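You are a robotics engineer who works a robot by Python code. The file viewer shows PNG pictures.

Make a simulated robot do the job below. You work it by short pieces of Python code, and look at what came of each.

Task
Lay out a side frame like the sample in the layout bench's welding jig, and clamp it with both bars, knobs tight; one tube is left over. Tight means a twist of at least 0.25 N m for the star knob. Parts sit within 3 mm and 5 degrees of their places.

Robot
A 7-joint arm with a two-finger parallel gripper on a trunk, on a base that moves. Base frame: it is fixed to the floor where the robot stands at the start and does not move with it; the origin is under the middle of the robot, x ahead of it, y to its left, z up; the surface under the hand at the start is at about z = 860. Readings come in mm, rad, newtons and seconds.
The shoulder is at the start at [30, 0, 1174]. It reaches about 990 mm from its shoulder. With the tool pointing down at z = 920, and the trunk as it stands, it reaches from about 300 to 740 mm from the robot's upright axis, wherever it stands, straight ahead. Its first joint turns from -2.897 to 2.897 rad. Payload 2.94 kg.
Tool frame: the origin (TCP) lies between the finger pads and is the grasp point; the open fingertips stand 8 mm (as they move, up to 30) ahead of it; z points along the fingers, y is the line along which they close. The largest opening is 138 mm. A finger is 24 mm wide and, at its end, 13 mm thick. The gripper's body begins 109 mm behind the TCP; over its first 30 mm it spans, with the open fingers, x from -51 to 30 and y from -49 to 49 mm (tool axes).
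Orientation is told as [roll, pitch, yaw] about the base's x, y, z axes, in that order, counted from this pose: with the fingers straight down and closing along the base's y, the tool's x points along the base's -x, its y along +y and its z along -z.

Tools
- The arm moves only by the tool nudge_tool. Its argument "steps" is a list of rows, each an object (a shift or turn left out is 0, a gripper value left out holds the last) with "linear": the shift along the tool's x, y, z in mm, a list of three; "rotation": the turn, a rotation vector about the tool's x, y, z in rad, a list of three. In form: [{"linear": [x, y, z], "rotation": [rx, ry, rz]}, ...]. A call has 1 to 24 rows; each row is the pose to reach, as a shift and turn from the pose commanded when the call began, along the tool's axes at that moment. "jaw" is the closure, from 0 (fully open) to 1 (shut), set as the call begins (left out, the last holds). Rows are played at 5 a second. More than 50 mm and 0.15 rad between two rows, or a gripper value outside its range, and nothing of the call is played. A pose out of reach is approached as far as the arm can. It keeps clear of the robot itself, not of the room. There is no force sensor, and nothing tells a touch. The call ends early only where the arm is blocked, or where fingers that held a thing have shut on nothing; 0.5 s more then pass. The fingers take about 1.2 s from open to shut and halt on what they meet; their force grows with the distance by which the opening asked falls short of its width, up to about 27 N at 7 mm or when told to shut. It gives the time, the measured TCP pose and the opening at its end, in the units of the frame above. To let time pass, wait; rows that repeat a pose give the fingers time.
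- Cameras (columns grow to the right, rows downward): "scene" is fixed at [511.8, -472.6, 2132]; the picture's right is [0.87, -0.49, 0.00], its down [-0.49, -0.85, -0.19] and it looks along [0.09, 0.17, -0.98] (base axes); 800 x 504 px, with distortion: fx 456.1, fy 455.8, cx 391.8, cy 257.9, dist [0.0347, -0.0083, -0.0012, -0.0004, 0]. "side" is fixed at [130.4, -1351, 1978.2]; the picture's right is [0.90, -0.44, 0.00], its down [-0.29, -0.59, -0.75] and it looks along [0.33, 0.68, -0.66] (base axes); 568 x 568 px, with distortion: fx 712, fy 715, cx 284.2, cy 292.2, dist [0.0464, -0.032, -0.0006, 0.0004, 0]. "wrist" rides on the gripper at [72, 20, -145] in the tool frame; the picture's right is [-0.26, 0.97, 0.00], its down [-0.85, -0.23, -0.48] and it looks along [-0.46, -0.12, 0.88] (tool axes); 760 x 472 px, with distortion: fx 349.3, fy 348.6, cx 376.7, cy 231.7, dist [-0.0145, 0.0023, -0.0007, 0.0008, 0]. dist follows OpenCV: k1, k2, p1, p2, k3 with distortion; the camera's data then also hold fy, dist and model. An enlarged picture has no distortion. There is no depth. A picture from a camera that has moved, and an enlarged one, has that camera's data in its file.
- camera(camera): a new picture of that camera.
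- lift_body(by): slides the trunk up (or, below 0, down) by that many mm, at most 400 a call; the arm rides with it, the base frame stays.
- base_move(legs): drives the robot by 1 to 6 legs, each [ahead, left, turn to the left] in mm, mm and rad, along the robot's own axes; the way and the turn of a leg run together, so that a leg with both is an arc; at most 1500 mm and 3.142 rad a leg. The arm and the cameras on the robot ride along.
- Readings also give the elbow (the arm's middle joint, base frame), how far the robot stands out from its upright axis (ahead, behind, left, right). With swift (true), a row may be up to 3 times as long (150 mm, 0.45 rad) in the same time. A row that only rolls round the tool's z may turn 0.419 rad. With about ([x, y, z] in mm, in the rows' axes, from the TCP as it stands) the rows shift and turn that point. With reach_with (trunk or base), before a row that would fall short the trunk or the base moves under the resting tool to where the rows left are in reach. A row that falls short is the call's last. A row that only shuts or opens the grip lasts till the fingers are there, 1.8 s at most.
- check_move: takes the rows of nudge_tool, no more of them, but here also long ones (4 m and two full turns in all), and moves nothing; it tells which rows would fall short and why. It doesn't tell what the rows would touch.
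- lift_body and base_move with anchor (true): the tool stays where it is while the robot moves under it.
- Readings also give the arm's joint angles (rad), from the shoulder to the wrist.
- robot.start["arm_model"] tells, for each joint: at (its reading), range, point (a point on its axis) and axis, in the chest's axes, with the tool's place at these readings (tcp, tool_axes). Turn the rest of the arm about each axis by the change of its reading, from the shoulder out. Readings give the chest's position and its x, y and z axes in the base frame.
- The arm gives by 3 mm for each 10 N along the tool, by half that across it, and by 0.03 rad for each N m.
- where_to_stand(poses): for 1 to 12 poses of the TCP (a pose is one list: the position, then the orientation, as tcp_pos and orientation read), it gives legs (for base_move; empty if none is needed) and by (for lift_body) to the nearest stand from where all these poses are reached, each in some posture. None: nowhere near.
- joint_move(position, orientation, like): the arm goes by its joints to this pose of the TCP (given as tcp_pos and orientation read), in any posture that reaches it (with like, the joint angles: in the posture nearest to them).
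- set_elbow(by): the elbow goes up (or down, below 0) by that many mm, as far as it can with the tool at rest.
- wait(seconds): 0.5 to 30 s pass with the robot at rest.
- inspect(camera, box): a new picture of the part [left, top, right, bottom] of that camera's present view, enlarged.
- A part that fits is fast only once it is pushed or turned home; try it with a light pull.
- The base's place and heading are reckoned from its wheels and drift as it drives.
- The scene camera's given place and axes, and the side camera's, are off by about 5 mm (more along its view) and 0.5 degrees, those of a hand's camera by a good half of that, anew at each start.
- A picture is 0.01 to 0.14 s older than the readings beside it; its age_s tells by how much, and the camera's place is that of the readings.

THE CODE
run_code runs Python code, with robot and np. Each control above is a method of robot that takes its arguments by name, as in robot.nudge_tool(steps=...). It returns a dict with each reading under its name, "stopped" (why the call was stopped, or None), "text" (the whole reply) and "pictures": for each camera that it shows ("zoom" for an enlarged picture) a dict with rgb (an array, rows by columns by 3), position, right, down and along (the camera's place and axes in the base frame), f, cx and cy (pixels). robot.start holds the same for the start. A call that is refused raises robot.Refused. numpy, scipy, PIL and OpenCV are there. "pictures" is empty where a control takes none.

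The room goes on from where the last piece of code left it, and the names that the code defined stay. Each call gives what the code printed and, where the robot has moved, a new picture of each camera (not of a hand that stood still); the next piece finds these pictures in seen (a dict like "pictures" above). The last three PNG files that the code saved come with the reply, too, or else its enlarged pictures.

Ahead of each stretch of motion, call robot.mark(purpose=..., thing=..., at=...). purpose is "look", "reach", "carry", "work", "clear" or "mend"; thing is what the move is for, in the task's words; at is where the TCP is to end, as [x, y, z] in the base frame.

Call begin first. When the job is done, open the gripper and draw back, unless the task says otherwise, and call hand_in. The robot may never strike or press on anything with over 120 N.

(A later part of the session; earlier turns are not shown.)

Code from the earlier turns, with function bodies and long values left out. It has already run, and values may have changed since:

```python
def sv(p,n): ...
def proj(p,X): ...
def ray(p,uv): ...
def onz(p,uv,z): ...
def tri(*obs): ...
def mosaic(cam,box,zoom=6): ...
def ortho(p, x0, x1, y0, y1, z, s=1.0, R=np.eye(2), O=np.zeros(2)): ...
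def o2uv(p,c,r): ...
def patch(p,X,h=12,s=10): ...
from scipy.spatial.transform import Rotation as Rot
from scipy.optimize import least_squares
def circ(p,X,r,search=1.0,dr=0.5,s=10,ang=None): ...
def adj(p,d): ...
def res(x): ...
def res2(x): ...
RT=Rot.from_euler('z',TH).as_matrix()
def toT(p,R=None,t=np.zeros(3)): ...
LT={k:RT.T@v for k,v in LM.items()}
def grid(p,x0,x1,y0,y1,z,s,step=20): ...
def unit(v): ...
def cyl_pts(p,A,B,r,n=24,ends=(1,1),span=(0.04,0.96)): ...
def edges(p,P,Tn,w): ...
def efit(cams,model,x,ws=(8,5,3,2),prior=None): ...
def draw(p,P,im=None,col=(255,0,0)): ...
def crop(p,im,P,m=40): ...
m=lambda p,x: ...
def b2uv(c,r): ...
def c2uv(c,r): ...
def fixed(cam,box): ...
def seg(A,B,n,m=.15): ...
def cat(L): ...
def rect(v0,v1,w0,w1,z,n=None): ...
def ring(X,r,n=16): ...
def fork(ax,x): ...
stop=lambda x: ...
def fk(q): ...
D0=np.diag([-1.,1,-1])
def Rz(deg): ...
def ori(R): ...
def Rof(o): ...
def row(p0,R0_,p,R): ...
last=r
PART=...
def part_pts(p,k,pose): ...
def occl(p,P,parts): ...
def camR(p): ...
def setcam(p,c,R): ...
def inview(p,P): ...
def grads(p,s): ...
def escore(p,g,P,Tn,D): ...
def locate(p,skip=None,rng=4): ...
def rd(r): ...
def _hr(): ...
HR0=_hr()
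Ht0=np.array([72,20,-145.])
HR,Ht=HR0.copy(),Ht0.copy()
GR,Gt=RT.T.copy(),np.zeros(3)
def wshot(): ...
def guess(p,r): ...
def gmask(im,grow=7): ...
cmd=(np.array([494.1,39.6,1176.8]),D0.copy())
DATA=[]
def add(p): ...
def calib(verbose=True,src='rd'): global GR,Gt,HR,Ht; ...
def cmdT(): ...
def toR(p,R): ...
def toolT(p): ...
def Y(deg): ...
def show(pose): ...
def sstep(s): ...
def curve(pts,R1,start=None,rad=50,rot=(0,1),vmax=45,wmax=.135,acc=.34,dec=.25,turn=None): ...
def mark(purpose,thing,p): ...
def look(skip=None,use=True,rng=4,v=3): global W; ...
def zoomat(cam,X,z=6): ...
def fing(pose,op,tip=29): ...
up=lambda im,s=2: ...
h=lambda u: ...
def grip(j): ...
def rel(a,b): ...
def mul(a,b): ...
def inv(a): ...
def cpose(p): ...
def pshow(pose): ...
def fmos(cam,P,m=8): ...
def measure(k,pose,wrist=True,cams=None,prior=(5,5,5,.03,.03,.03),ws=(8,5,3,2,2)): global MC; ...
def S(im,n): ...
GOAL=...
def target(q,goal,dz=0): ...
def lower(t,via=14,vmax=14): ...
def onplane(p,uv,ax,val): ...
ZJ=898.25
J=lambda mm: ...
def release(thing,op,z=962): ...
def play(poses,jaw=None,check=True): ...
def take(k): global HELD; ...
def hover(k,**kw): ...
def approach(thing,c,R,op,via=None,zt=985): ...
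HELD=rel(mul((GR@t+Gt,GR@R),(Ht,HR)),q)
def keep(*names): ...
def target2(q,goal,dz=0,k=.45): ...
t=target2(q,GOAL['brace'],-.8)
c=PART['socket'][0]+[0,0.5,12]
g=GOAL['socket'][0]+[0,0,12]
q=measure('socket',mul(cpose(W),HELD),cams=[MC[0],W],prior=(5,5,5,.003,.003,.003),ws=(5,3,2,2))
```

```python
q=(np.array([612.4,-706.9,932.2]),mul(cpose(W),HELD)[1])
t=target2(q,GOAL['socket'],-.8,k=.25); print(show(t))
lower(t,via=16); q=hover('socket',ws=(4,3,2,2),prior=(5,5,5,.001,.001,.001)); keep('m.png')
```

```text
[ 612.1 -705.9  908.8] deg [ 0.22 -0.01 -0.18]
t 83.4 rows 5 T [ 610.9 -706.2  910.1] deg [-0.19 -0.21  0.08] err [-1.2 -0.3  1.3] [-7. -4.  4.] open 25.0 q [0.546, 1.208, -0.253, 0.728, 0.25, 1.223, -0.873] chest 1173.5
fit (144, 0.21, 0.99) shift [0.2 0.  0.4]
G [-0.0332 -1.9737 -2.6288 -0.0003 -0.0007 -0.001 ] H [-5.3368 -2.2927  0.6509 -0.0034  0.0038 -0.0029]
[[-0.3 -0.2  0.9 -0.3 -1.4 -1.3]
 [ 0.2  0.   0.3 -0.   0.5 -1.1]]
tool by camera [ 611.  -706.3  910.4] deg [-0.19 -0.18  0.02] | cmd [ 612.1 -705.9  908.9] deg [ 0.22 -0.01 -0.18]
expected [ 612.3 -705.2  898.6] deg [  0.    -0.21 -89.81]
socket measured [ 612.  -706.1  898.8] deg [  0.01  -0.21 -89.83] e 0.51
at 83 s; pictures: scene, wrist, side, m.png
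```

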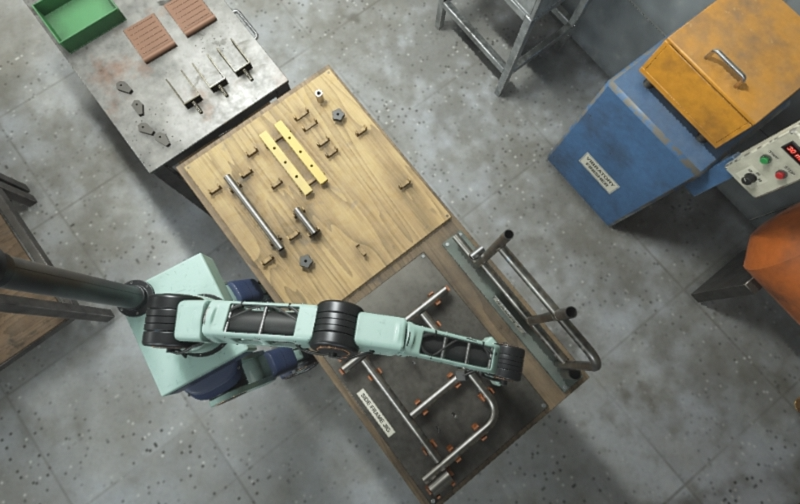

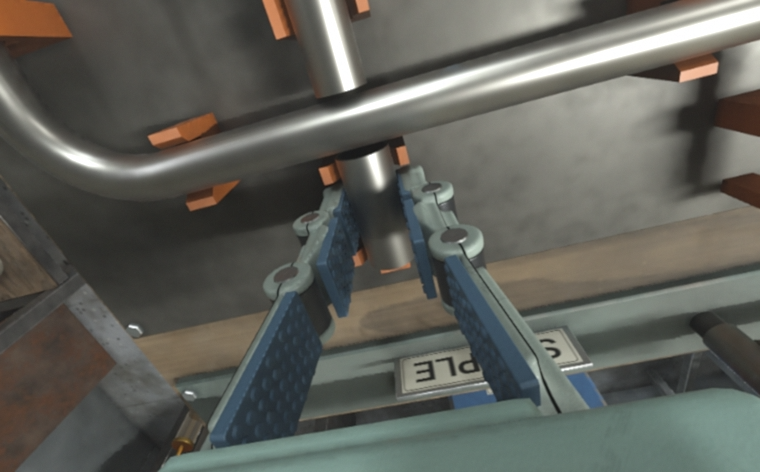

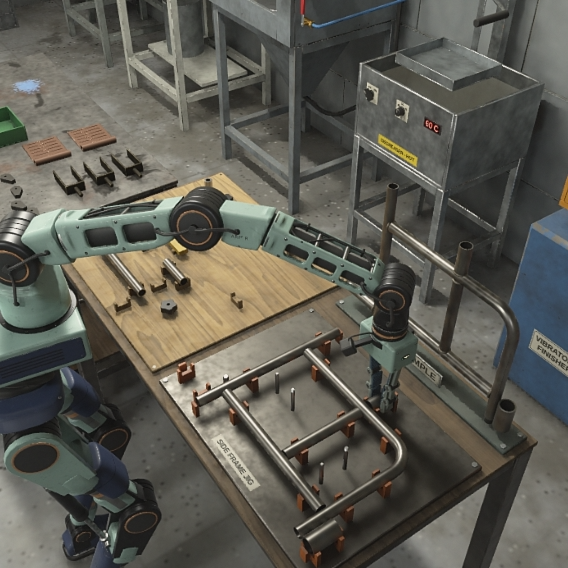

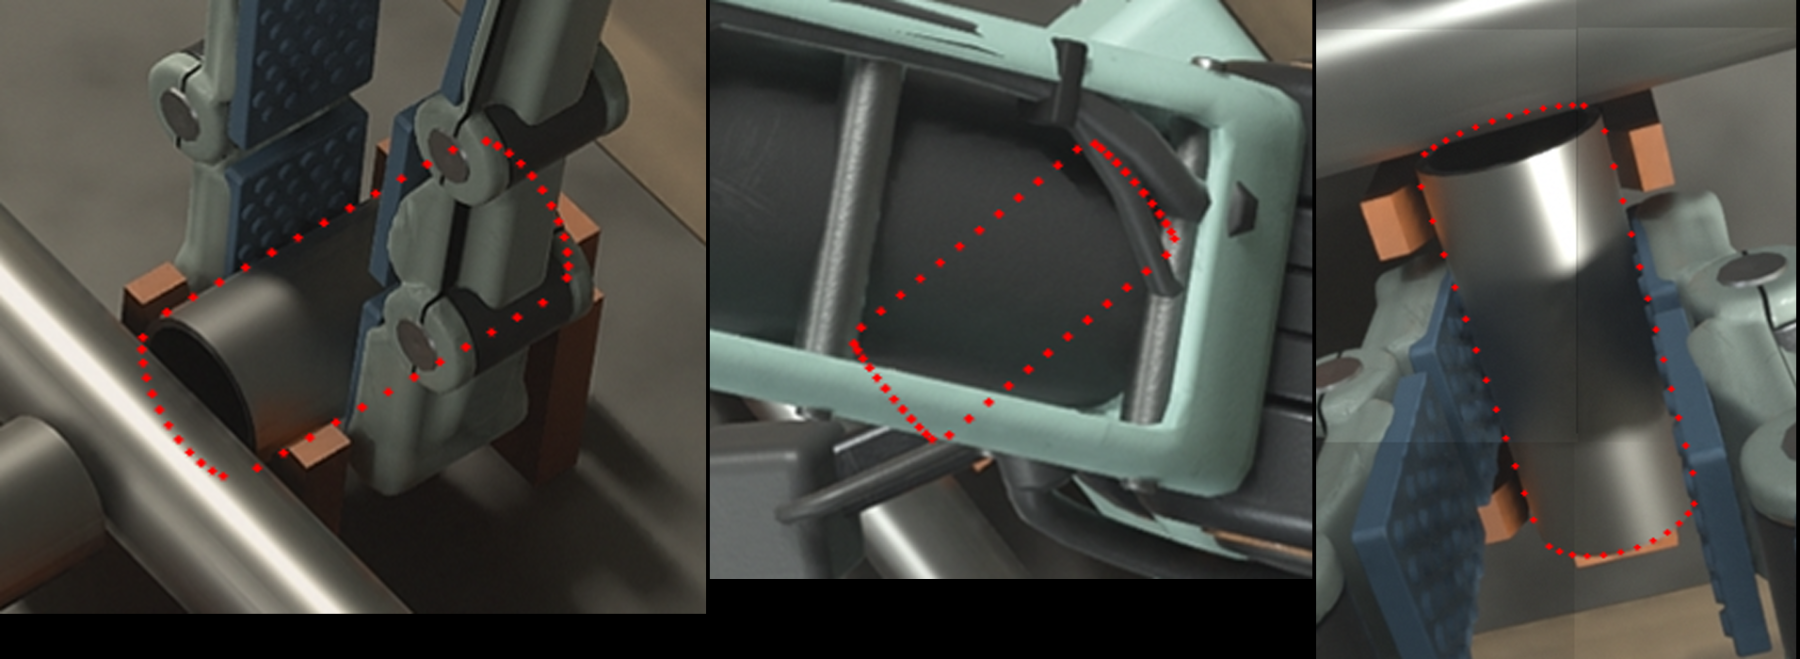

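```python
PART['socket']=GOAL['socket']
release('short tube (armrest socket)',40,z=965)
c=PART['lever'][0]+[0,0.5,12]
approach('88 mm tube (tipping lever)',c,Y(90),None)
PART['socket']=measure('socket',PART['socket'],wrist=False,ws=(4,3,2,2))
take('lever')
g=GOAL['lever'][0]+[0,0,12]
mark('carry','88 mm tube (tipping lever)',g)
play(curve([[c[0],c[1],962],[425,-300,962],[g[0],g[1],962],g+[0.5,0.5,31]],Y(90),rad=[(40,45),(90,80),(45,19)],vmax=42))
q=hover('lever',ws=(5,3,2,2),prior=(5,5,5,.001,.001,.001)); keep('m.png')
```

```text
t 84.0 rows 1 T [ 611.8 -706.9  908.6] deg [ 0.1  -0.27 -0.38] err [-0.3 -1.  -0.2] [-2. -5. -4.] open 40.2 q [0.55, 1.211, -0.251, 0.721, 0.253, 1.229, -0.869] chest 1173.4
t 85.1 rows 3 T [ 609.3 -706.9  964.9] deg [ 0.1  -0.27 -0.38] err [-2.8 -1.  -0.1] [-2. -5. -4.] open 40.2 q [0.553, 1.141, -0.253, 0.7, 0.241, 1.319, -0.864] chest 1173.4
18
t 88.9 rows 18 T [ 469.7 -112.   910.5] deg [ 0.76  0.02 90.15] err [-0.5 -1.2 10.2] [-0. 13.  3.] open 40.8 q [-0.284, 0.457, 0.187, 2.248, -0.175, 0.466, -1.114] chest 1175.6
socket measured [ 612.6 -706.1  898.4] deg [ -0.2    0.   -90.03] e 0.25
t 89.8 rows 1 T [ 469.7 -110.5  901.7] deg [ 0.02  0.19 90.04] err [-0.5  0.3  1.4] [-3.  0.  1.] open 21.6 q [-0.305, 0.468, 0.169, 2.262, -0.19, 0.429, -1.089] chest 1174.3
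fit (265, 0.24, 0.93) shift [ 1.6 -0.1  0. ]
G [ 0.0081 -1.9977 -2.6013 -0.0004 -0.0007 -0.001 ] H [-5.2893 -2.3365  0.6913 -0.0035  0.0038 -0.003 ]
[[ 0.2  0.   0.3 -0.1  0.5 -1.2]
 [ 1.5 -0.1  0.  -1.6  7.4  1.6]]
tool by camera [ 470.1 -110.8  901.5] deg [ 0.44  0.28 90.13] | cmd [ 470.3 -110.8  900.3] deg [ 0.  0. 90.]
in tool [ 0.5 -0.2 13.2]
t 92.7 rows 13 T [ 335.4 -450.1  940.9] deg [-0.09  0.02 90.15] err [-0.3 -0.8 -0.4] [-0. -2.  3.] open 21.6 q [0.611, 0.26, -0.073, 2.421, 0.045, 0.463, -2.443] chest 1174.3
fit (131, 0.27, 0.91) shift [ 0.6 -0.3  0.5]
G [-0.2065 -2.0264 -2.4603 -0.0004 -0.0005 -0.0009] H [-5.2195 -2.375   0.7216 -0.0036  0.0036 -0.0028]
[[ 1.5 -0.1 -0.  -1.7  7.2  1.7]
 [ 0.5 -0.3  0.5  3.2  4.6 -1.8]]
tool by camera [ 335.4 -449.9  941.6] deg [ 0.18 -0.16 90.06] | cmd [ 335.7 -449.3  941.3] deg [ 0.01  0.   90.01]
expected [ 335.6 -450.4  928.3] deg [ 0.45 -0.26 -0.09]
lever measured [ 335.1 -451.5  927.9] deg [ 0.47 -0.26 -0.  ] e 0.36
at 93 s; pictures: scene, wrist, side, m.png
```

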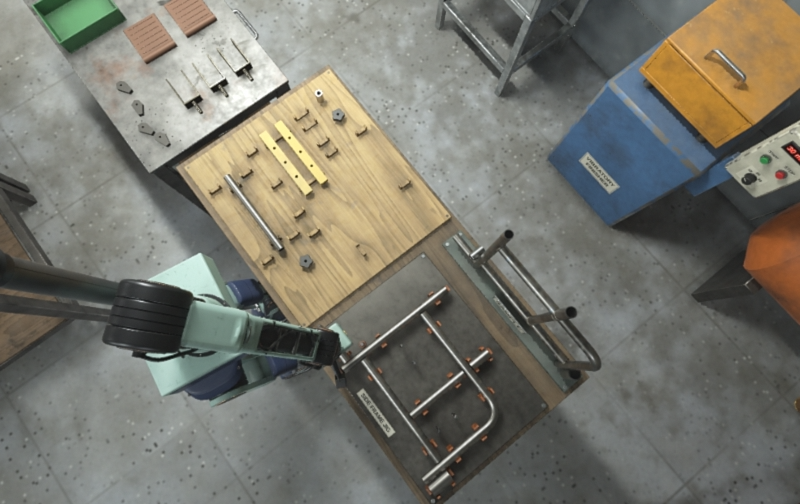

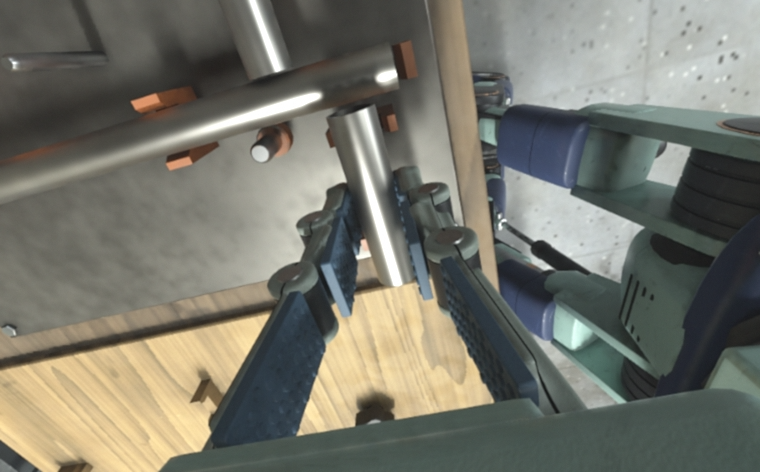

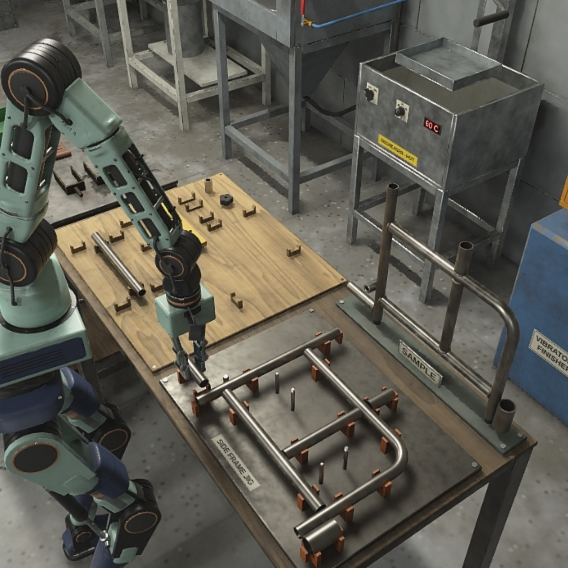

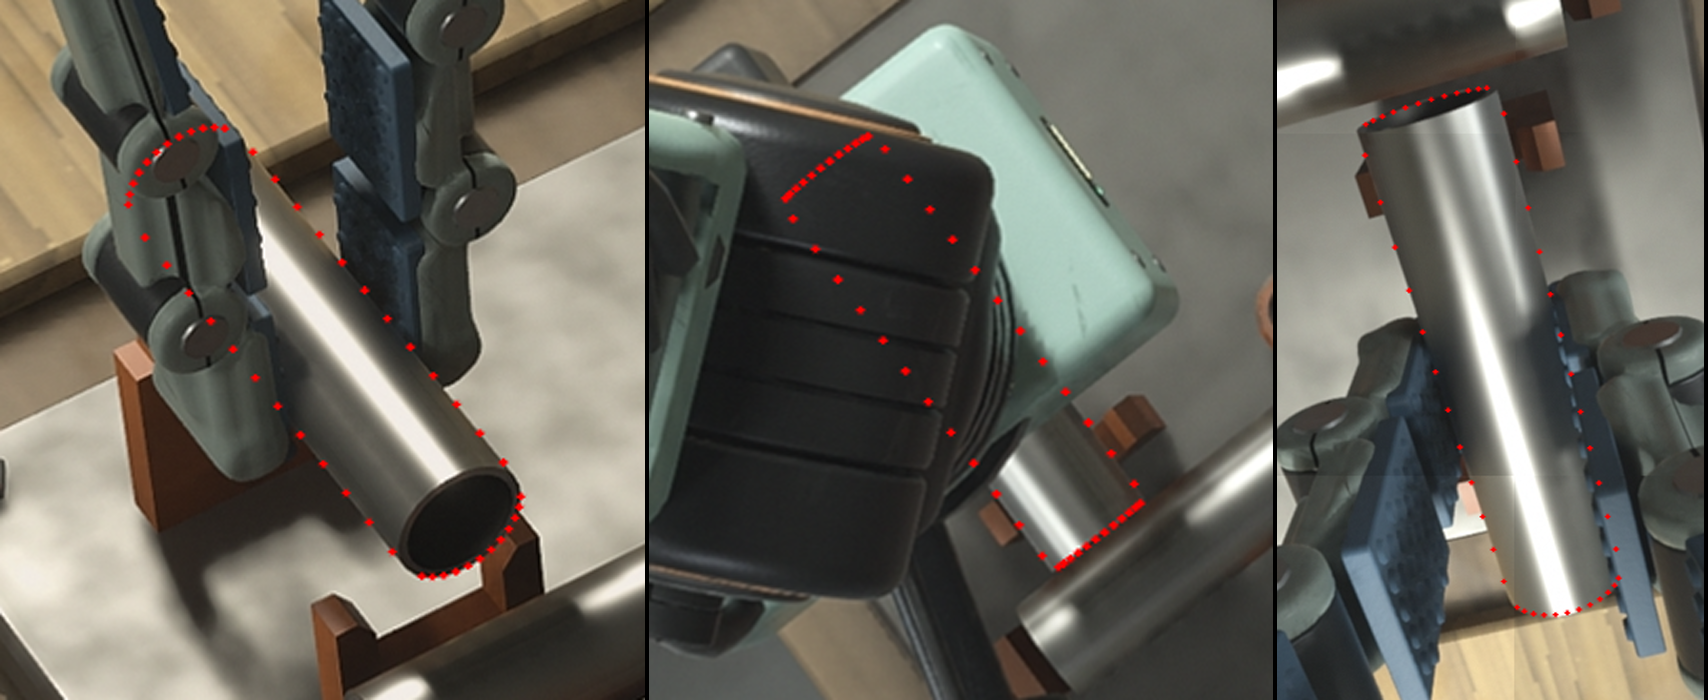

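```python
DATA=DATA[:-2]; calib(1 and 2)
t=target2(q,GOAL['lever'],-.8,k=.2); print(show(t))
lower(t,via=16); q=hover('lever',ws=(4,3,2,2),prior=(5,5,5,.001,.001,.001)); keep('m.png')
a=zoomat('side',np.array([440,-119,885.])); S(a['rgb'],'p1.png')
```

```text
G [-0.0332 -1.9737 -2.6288 -0.0003 -0.0007 -0.001 ] H [-5.3368 -2.2927  0.6509 -0.0034  0.0038 -0.0029]
[[-0.3 -0.2  0.9 -0.3 -1.4 -1.3]
 [ 0.2  0.   0.3 -0.   0.5 -1.1]]
[ 335.7 -447.7  910.8] deg [ 0.26  0.46 90.01]
t 93.7 rows 4 T [ 335.5 -447.6  912.2] deg [ 0.25  0.36 90.21] err [-0.2  0.1  1.5] [ 2. -0.  4.] open 21.6 q [0.602, 0.347, -0.066, 2.435, 0.042, 0.36, -2.426] chest 1174.3
fit (143, 0.28, 0.93) shift [1. 1. 1.]
G [-0.1048 -2.0414 -2.6568 -0.0004 -0.0006 -0.0009] H [-5.3234 -2.3829  0.5932 -0.0035  0.0038 -0.0027]
[[ 0.2  0.   0.2 -0.1  0.4 -1. ]
 [ 0.9  0.9  1.  -5.   7.3 -2.2]]
tool by camera [ 335.6 -447.3  912.8] deg [ 0.67  0.66 90.09] | cmd [ 335.7 -447.6  910.8] deg [ 0.26  0.47 90.01]
expected [ 335.7 -447.9  899.6] deg [-0.37  0.23 -0.06]
lever measured [ 335.2 -448.9  899.5] deg [-0.37  0.23 -0.04] e 0.46
at 94 s; pictures: scene, wrist, side, m.png, p1.png
```

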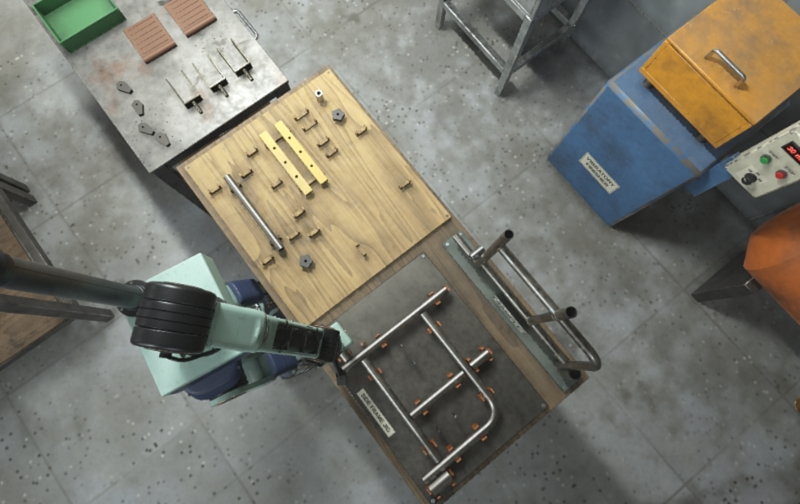

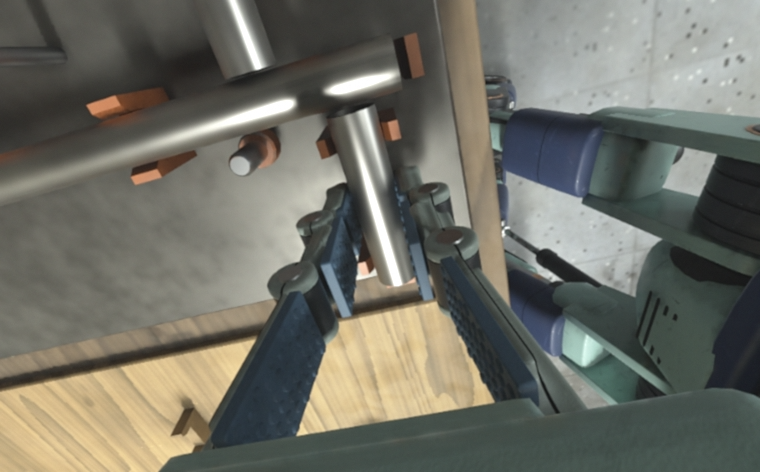

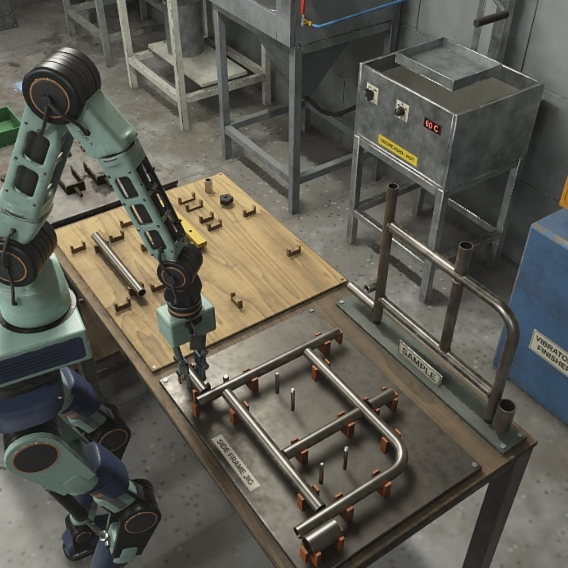

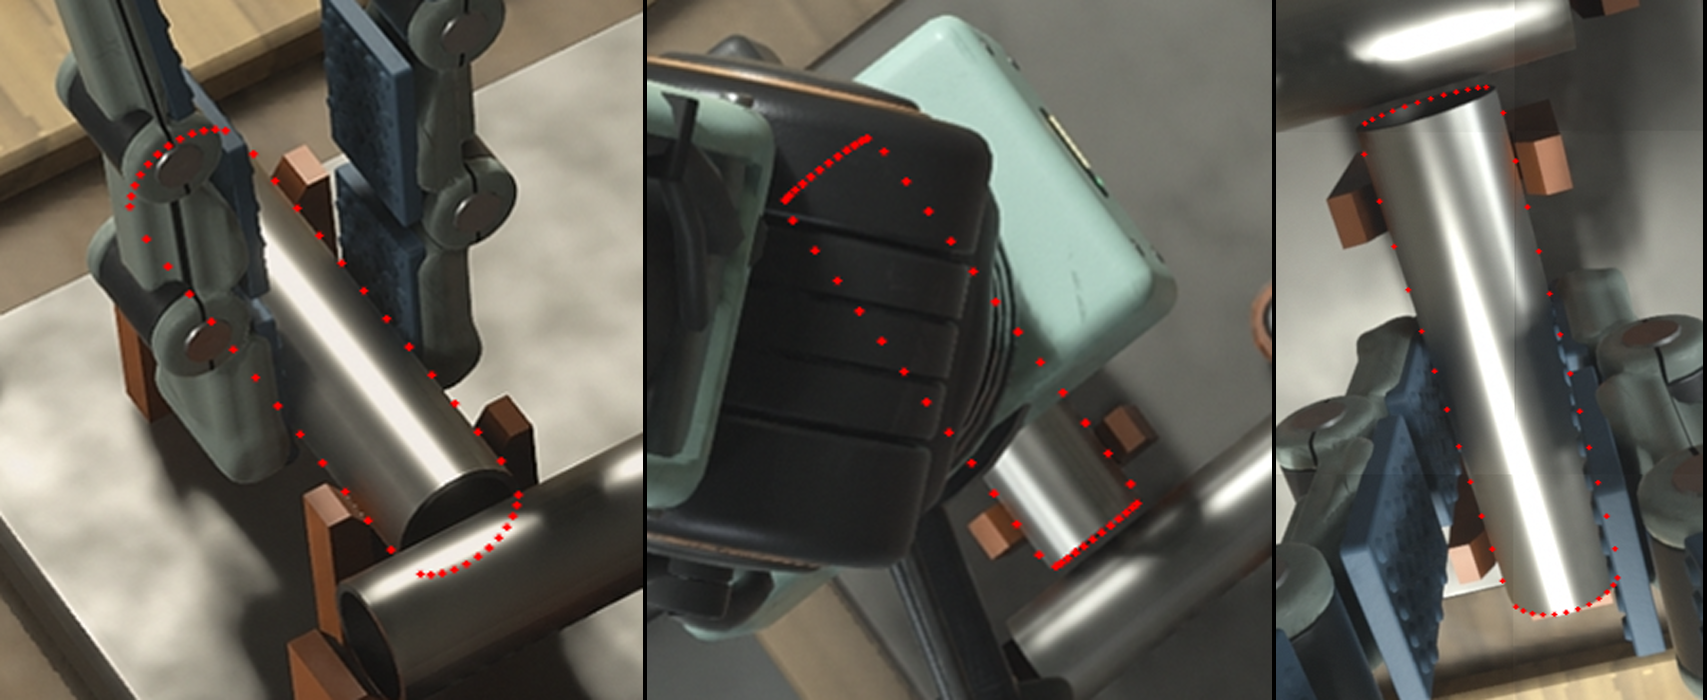

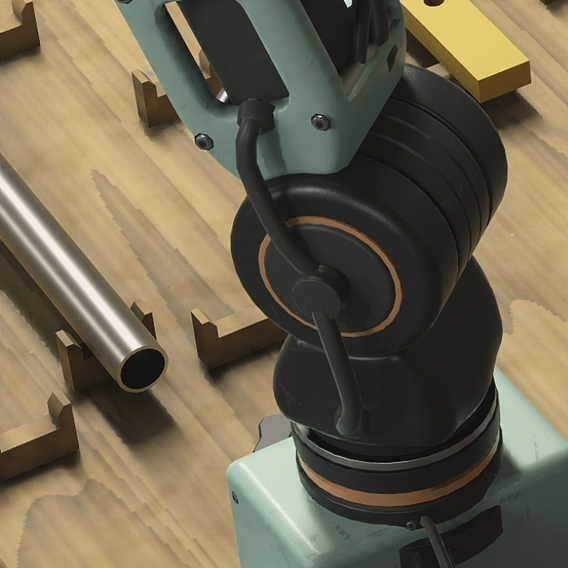

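```python
DATA=DATA[:-1]; calib(2)
_pp=part_pts
def part_pts(p,k,pose):
    if k=='boss':
        o,R=pose; r_=ring((0,0,0),10.9,28)
        return cat([cyl_pts(p,o,o+R@[0,0,-40],11,n=16,ends=(0,1)),(o+r_[0]@R.T,r_[1]@R.T)])
    return _pp(p,k,pose)
def guard(mm=4):
    e=np.linalg.norm(rd(last)[0]-cmd[0])
    if e>mm: raise RuntimeError(f'off by {e:.1f}')
Ry=lambda d:Rot.from_euler('y',d,degrees=True).as_matrix()
PART['lever']=GOAL['lever']
release('88 mm tube (tipping lever)',40,z=962)
Rb=Rz(33)@Ry(-7)@D0; c=PART['boss'][0]+[0,0,-8]-Rb@[2,0,16]
approach('axle boss',c,Rb,None,via=(450,-270),zt=980); guard()
PART['lever']=measure('lever',PART['lever'],wrist=False,ws=(4,3,2,2))
PART['post']=measure('post',PART['post'],wrist=False,ws=(4,3,2,2))
look(); PART['boss']=measure('boss',PART['boss'],ws=(4,3,2,2),prior=(5,5,5,.001,.001,.001))
print(rel(toolT(W),PART['boss'])[0])
```

```text
G [-0.0332 -1.9737 -2.6288 -0.0003 -0.0007 -0.001 ] H [-5.3368 -2.2927  0.6509 -0.0034  0.0038 -0.0029]
[[-0.3 -0.2  0.9 -0.3 -1.4 -1.3]
 [ 0.2  0.   0.3 -0.   0.5 -1.1]]
t 94.5 rows 1 T [ 335.5 -447.3  912.2] deg [ 0.25  0.36 90.21] err [-0.3  0.4  1.5] [ 2. -0.  4.] open 39.6 q [0.604, 0.347, -0.066, 2.435, 0.042, 0.36, -2.426] chest 1174.3
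t 95.6 rows 3 T [ 338.1 -448.2  961.6] deg [ 0.19  0.36 90.21] err [ 2.4 -0.5 -0.4] [ 2. -1.  4.] open 39.6 q [0.592, 0.199, -0.077, 2.41, 0.016, 0.531, -2.4] chest 1174.3
19
t 99.9 rows 19 T [729.5 177.5 912.1] deg [ 0.08 -7.07 33.09] err [-1.4 -0.5  0.7] [ 2. -0.  2.] open 39.6 q [-0.714, 1.225, 0.049, 0.674, -0.051, 1.119, 0.023] chest 1174.3
lever measured [ 335.1 -448.4  898.4] deg [-0.46  0.    0.02] e 0.23
post measured [ 486.5 -506.1  898. ] deg [  0.07   0.   -90.01] e 0.25
fit (142, 0.24, 0.95) shift [ 1.3  1.4 -0.6]
G [ 0.0042 -1.9393 -0.821  -0.0003 -0.0006 -0.0011] H [-5.3895 -2.2386  2.4716 -0.0034  0.0038 -0.003 ]
[[-0.4 -0.2  0.9 -0.3 -1.5 -1.3]
 [ 0.1 -0.   0.4 -0.   0.4 -1. ]
 [ 1.   1.2 -0.6  0.3  2.4 -0.6]]
tool by camera [730.3 178.6 913.1] deg [ 0.17 -6.96 33.04] | cmd [731.1 178.  913.2] deg [ 0.   -7.   32.99]
boss measured [731.  178.  903.3] deg [ 0.01 -0.02 -0.  ] e 0.27
[ 0.9943 -0.8795  9.7484]
at 100 s; pictures: scene, wrist, side, w.png, m.png
```

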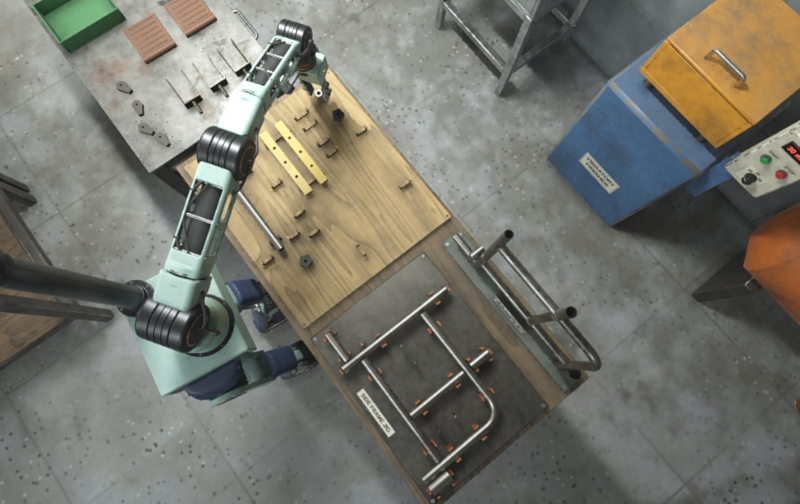

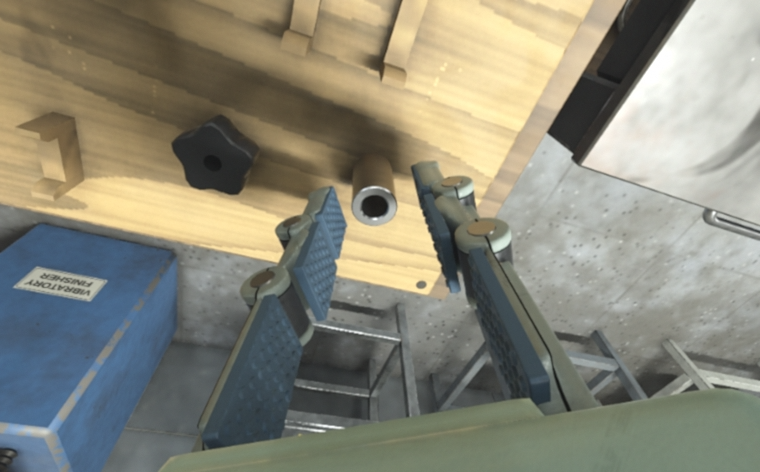

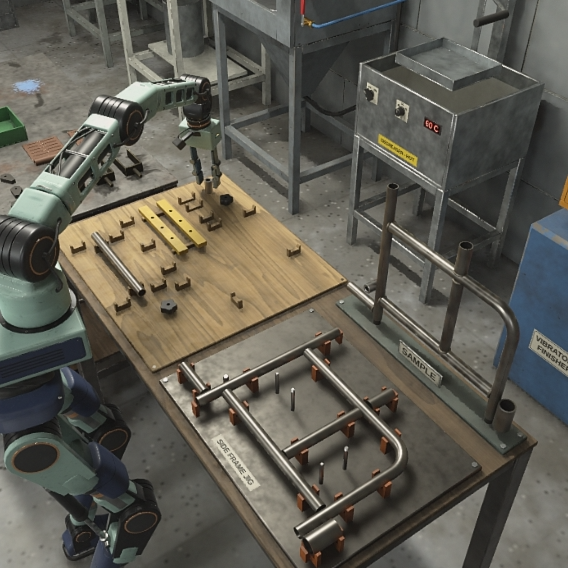

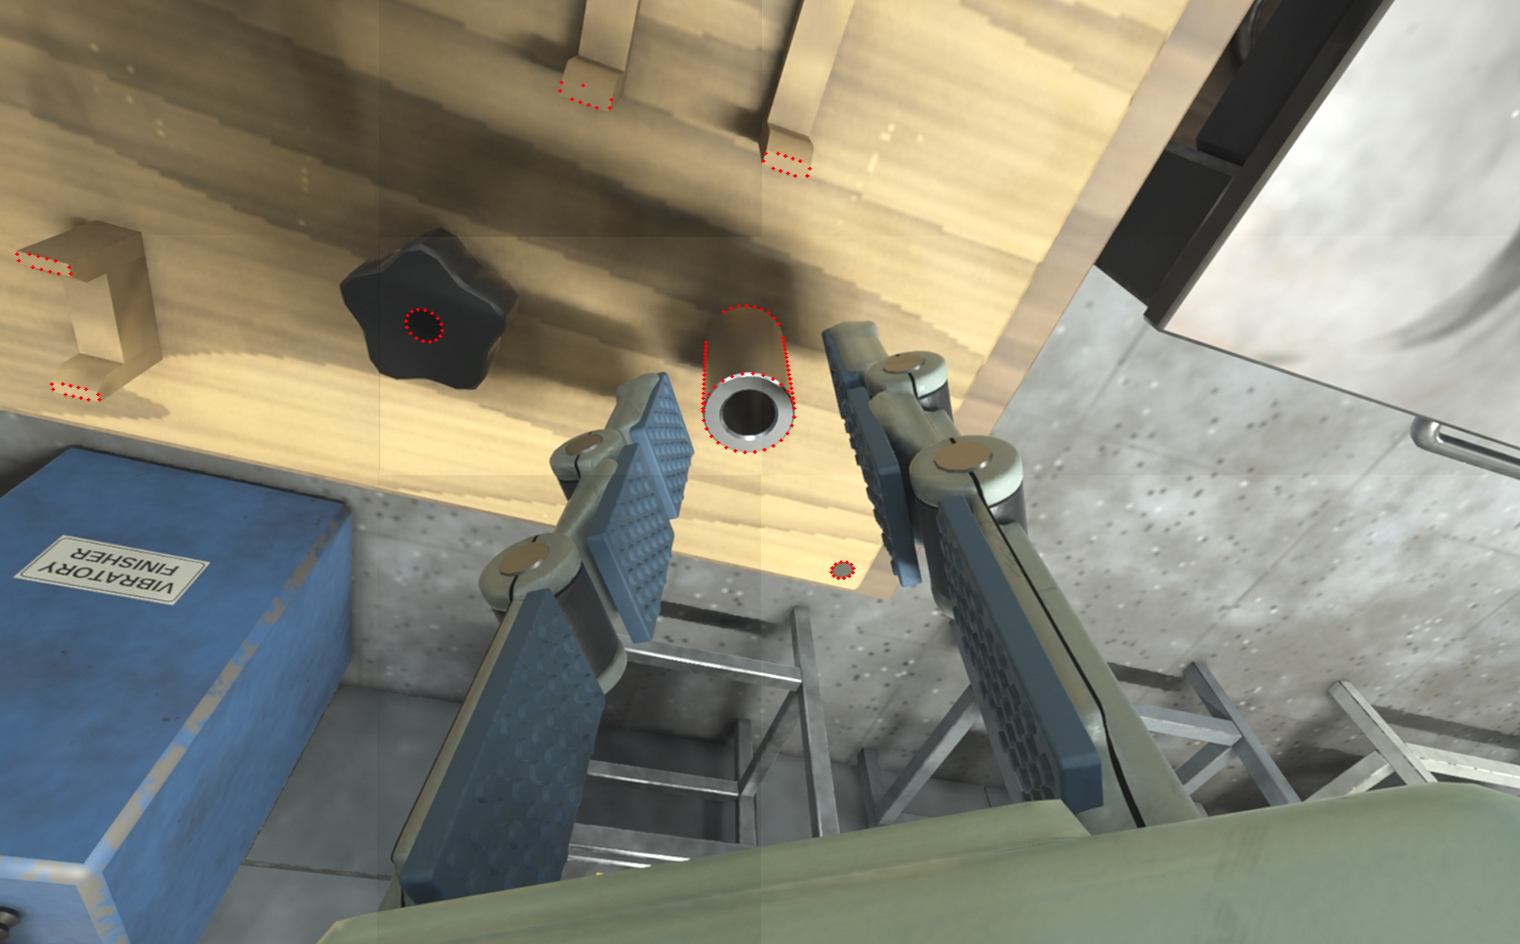

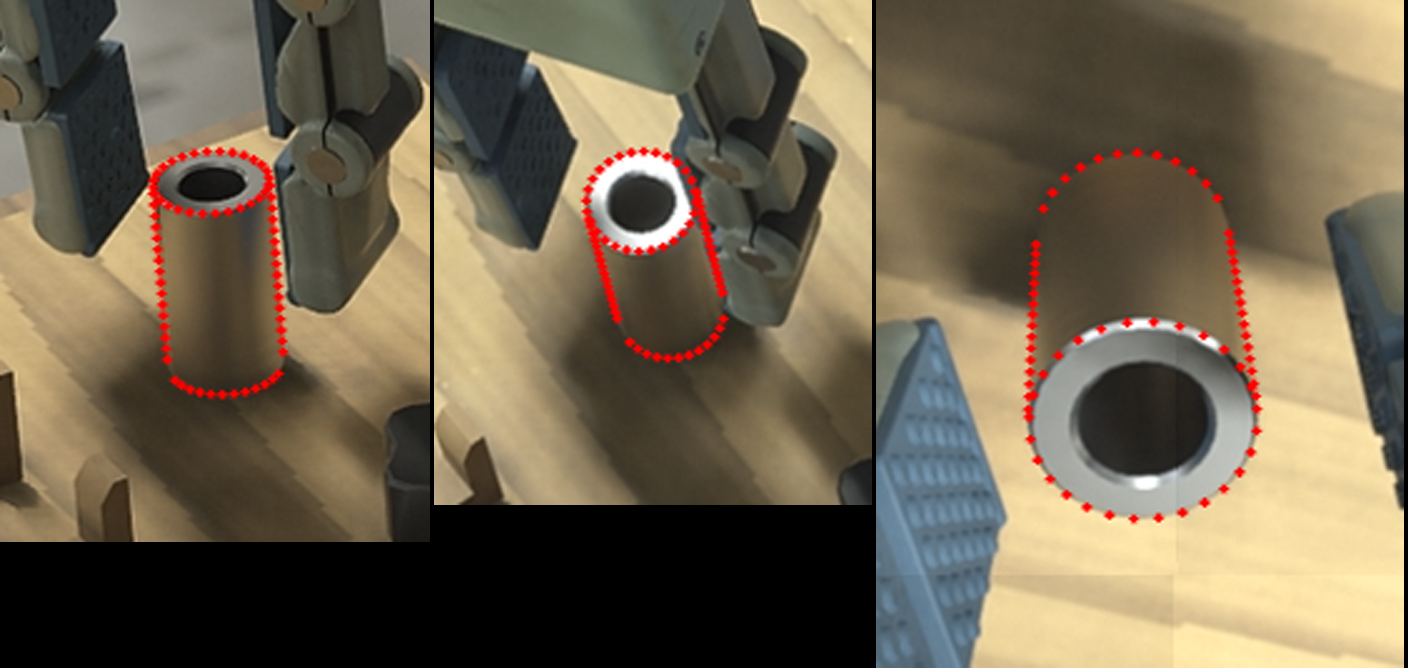

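```python
def calib(verbose=True,src='rd'):
    global GR,Gt,HR,Ht
    def un(x): return Rot.from_rotvec(x[3:6]).as_matrix()@RT.T,x[:3],Rot.from_rotvec(x[9:12]).as_matrix()@HR0,Ht0+x[6:9]
    def f(x):
        gR,gt,hR,ht=un(x); r=[]
        for d in DATA:
            t,R=d[src]; c,C=d['cam']
            r+=list((c-(gR@(t+R@ht)+gt))/.5)+list(Rot.from_matrix(C@(gR@R@hR).T).as_rotvec()/.0012)
        return np.array(r+list(x[:3]/[10,10,4])+list(x[3:6]/[.002,.002,.01])+list((x[6:9]-[0,0,.65])/[2,2,.02])+list(x[9:12]/.004))
    x0=np.zeros(12);x0[8]=.65
    so=least_squares(f,x0,x_scale='jac',loss='soft_l1',f_scale=2); GR,Gt,HR,Ht=un(so.x)
    if verbose: print('G',so.x[:6],'H',so.x[6:],'res',(so.fun[:-12].reshape(-1,6)*[.5,.5,.5,1.2,1.2,1.2])[-1].round(1))
calib()
grip(1); look('boss'); PART['boss']=measure('boss',PART['boss'],ws=(5,3,2,2),prior=(5,5,5,.01,.01,.001)); HELD=rel(cpose(W),PART['boss']); inT=mul((Ht,HR),HELD); print(inT[0])
GOAL['boss']=(GOAL['boss'][0],Rz(57))
t=mul(GOAL['boss'],inv(inT)); print(show(t)); g=t[0]
mark('carry','axle boss',g)
play(curve([[c[0]-3,c[1]-2,985],[470,-290,1000],[g[0],g[1],1000],g+[0,0,30]],Rz(90)@Ry(-7)@D0,rad=[(45,50),(150,100),(55,32)],rot=(.1,.88),vmax=49,acc=.4,dec=.17))
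q=hover('boss',ws=(6,4,3,2,2),prior=(5,5,5,.01,.01,.001))
print('bottom',q[0]+q[1]@[0,0,-40])
```

```text
G [ 0.0125 -1.9327 -2.6376 -0.0003 -0.0006 -0.0012] H [-5.4032 -2.2287  0.6503 -0.0034  0.0038 -0.003 ] res [ 1.1  1.3 -0.5  0.3  2.4 -0.6]
t 100.6 rows 1 T [729.7 177.3 912.1] deg [ 0.08 -7.07 33.08] err [-1.4 -0.6  0.8] [ 2. -0.  2.] open 21.8 q [-0.714, 1.225, 0.049, 0.675, -0.051, 1.119, 0.023] chest 1174.3
fit (61, 0.08, 1.0) shift [ 1.2  1.6 -0.4]
G [ 0.0525 -1.8747 -2.632  -0.0003 -0.0005 -0.0013] H [-5.4599 -2.1702  0.6505 -0.0034  0.0039 -0.0031] res [ 1.   1.5 -0.3  0.   2.3 -0.9]
tool by camera [730.5 178.7 911.6] deg [ 0.16 -6.95 33.01] | cmd [731.2 177.9 911.3] deg [ 0.   -6.99 32.98]
boss measured [730.7 179.3 903.5] deg [-0.64  0.03 -0.  ] e 0.47
[0.565  0.3377 8.0124]
[ 390.7 -484.1  926.3] deg [ 0.68 -7.33 89.95]
t 105.3 rows 21 T [ 391.1 -485.2  958.1] deg [-0.09 -7.26 89.91] err [ 0.5 -1.2  1.9] [ 4. -2. -2.] open 21.8 q [0.744, 0.393, 0.059, 2.128, 0.094, 0.717, -2.48] chest 1174.1
fit (321, 0.25, 0.85) shift [ 0.6  0.8 -1.1]
G [-0.0199 -1.7817 -2.6463 -0.0003 -0.0005 -0.0012] H [-5.438  -2.2438  0.6506 -0.0035  0.0039 -0.0031] res [ 0.5  0.8 -1.1  0.5  1.4  1. ]
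tool by camera [ 391.4 -484.3  957. ] deg [-0.01 -7.29 89.96] | cmd [ 390.7 -484.   956.2] deg [ 0. -7. 90.]
expected [ 391.1 -483.8  949. ] deg [-0.59 -0.34 56.93]
boss measured [ 391.5 -482.4  946.9] deg [-1.28 -0.39 56.93] e 0.57
bottom [ 392.441  -482.6142  906.8644]
at 105 s; pictures: scene, wrist, side, w.png, m.png
```

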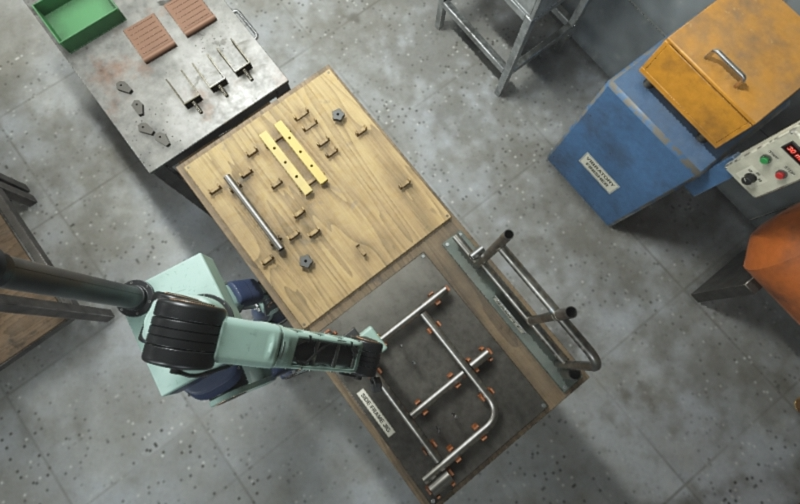

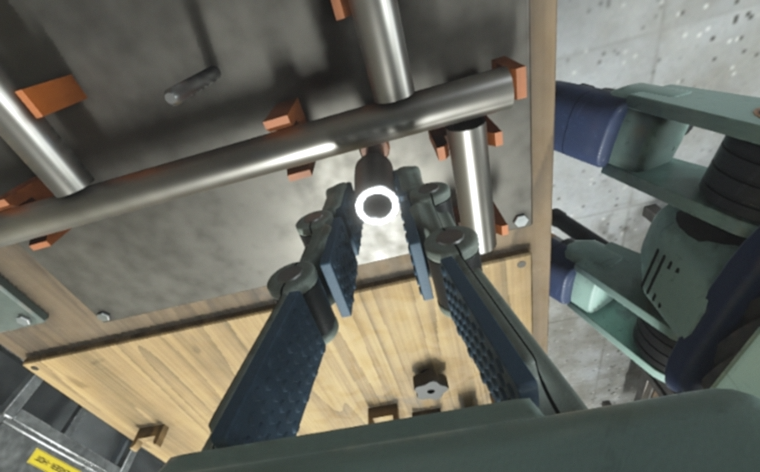

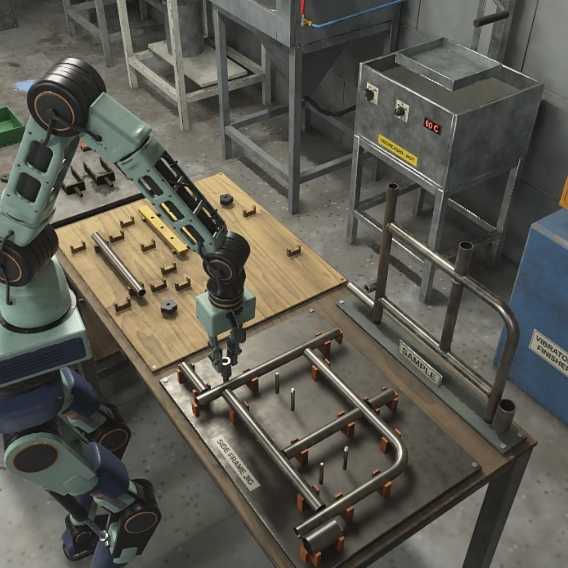

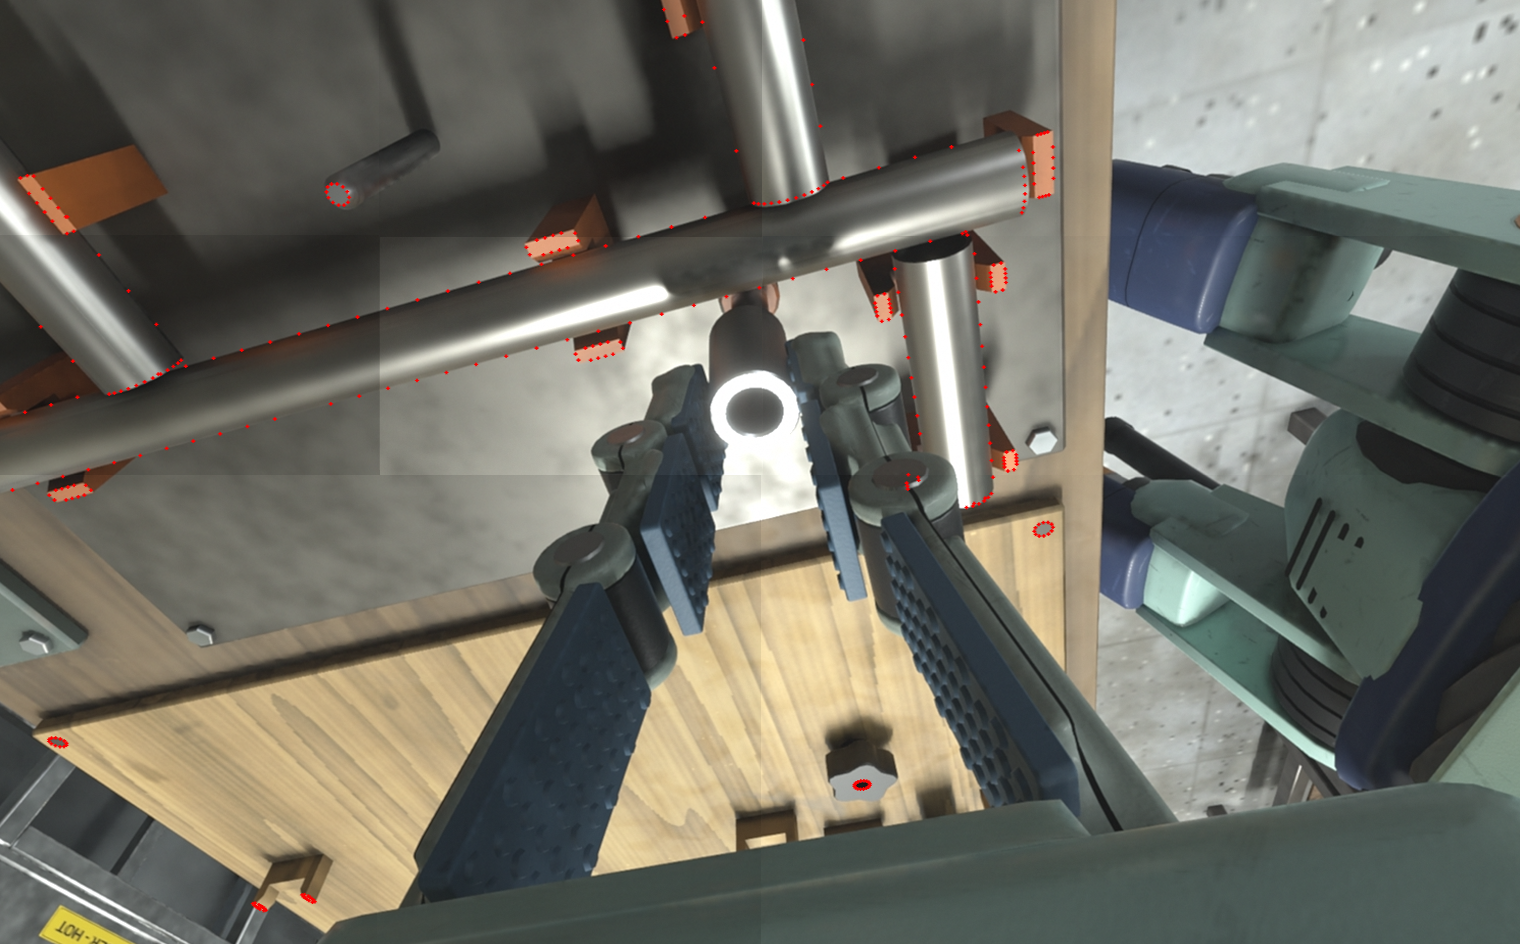

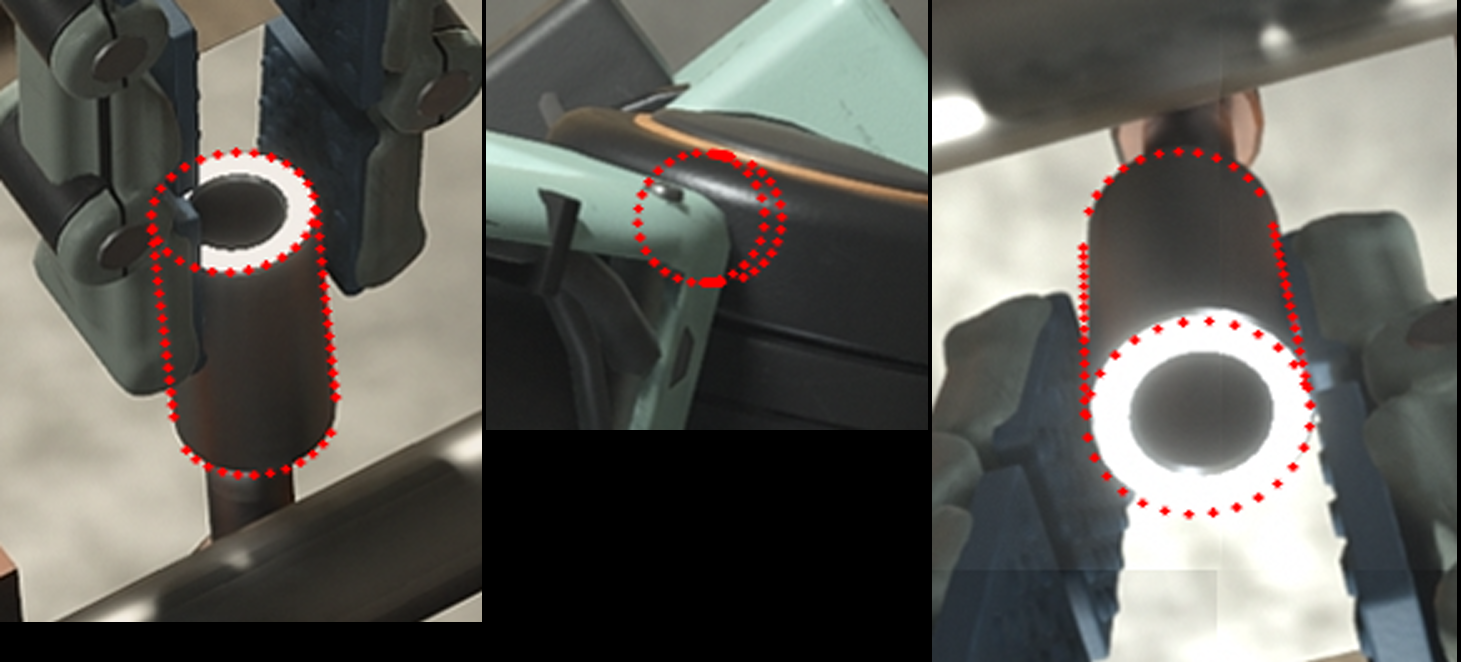

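```python
Wp=W
look('boss',use=False)
print('moved',W['position']-Wp['position'])
def wzoom(X,z=5):
    u=proj(W,X)/2; w,h=380/z,236/z
    p=robot.inspect(camera='wrist',box=[int(round(a)) for a in (u[0]-w,u[1]-h,u[0]+w,u[1]+h)])['pictures']['zoom']
    return setcam(p,*cpose(W))
q0=mul(cpose(W),HELD)
sd=zoomat('side',q0[0]-[0,0,20]); wz=wzoom(q0[0]-[0,0,20],4)
Wn=dict(W);Wn.pop('mask')
q=measure('boss',q0,cams=[sd,Wn],ws=(5,3,2,2),prior=(5,5,5,.01,.01,.001)); print('bottom',q[0]+q[1]@[0,0,-40])
P=np.vstack([part_pts(sd,'boss',q)[0][::2],cyl_pts(sd,LT['pin']-[0,0,3],LT['pin']-[0,0,24],6.15,n=8,ends=(0,0))[0]])
S(up(crop(sd,draw(sd,P),P,40),4),'p1.png')
P=np.vstack([part_pts(wz,'boss',q)[0],cyl_pts(wz,LT['pin']-[0,0,3],LT['pin']-[0,0,24],6.15,n=8,ends=(0,0))[0]])
S(up(draw(wz,P),2),'p2.png'); keep()
```

```text
fit (323, 0.25, 0.86) shift [ 0.5  0.8 -1.1]
tool by camera [ 391.4 -484.3  957. ] deg [-0.01 -7.28 89.96] | cmd [ 390.7 -484.   956.2] deg [ 0. -7. 90.]
moved [-0.0237  0.0178  0.0007]
boss measured [ 390.7 -483.9  948.8] deg [-1.22 -0.87 56.93] e 0.5
bottom [ 391.747  -483.8265  908.8314]
at 105 s; pictures: p1.png, p2.png
```

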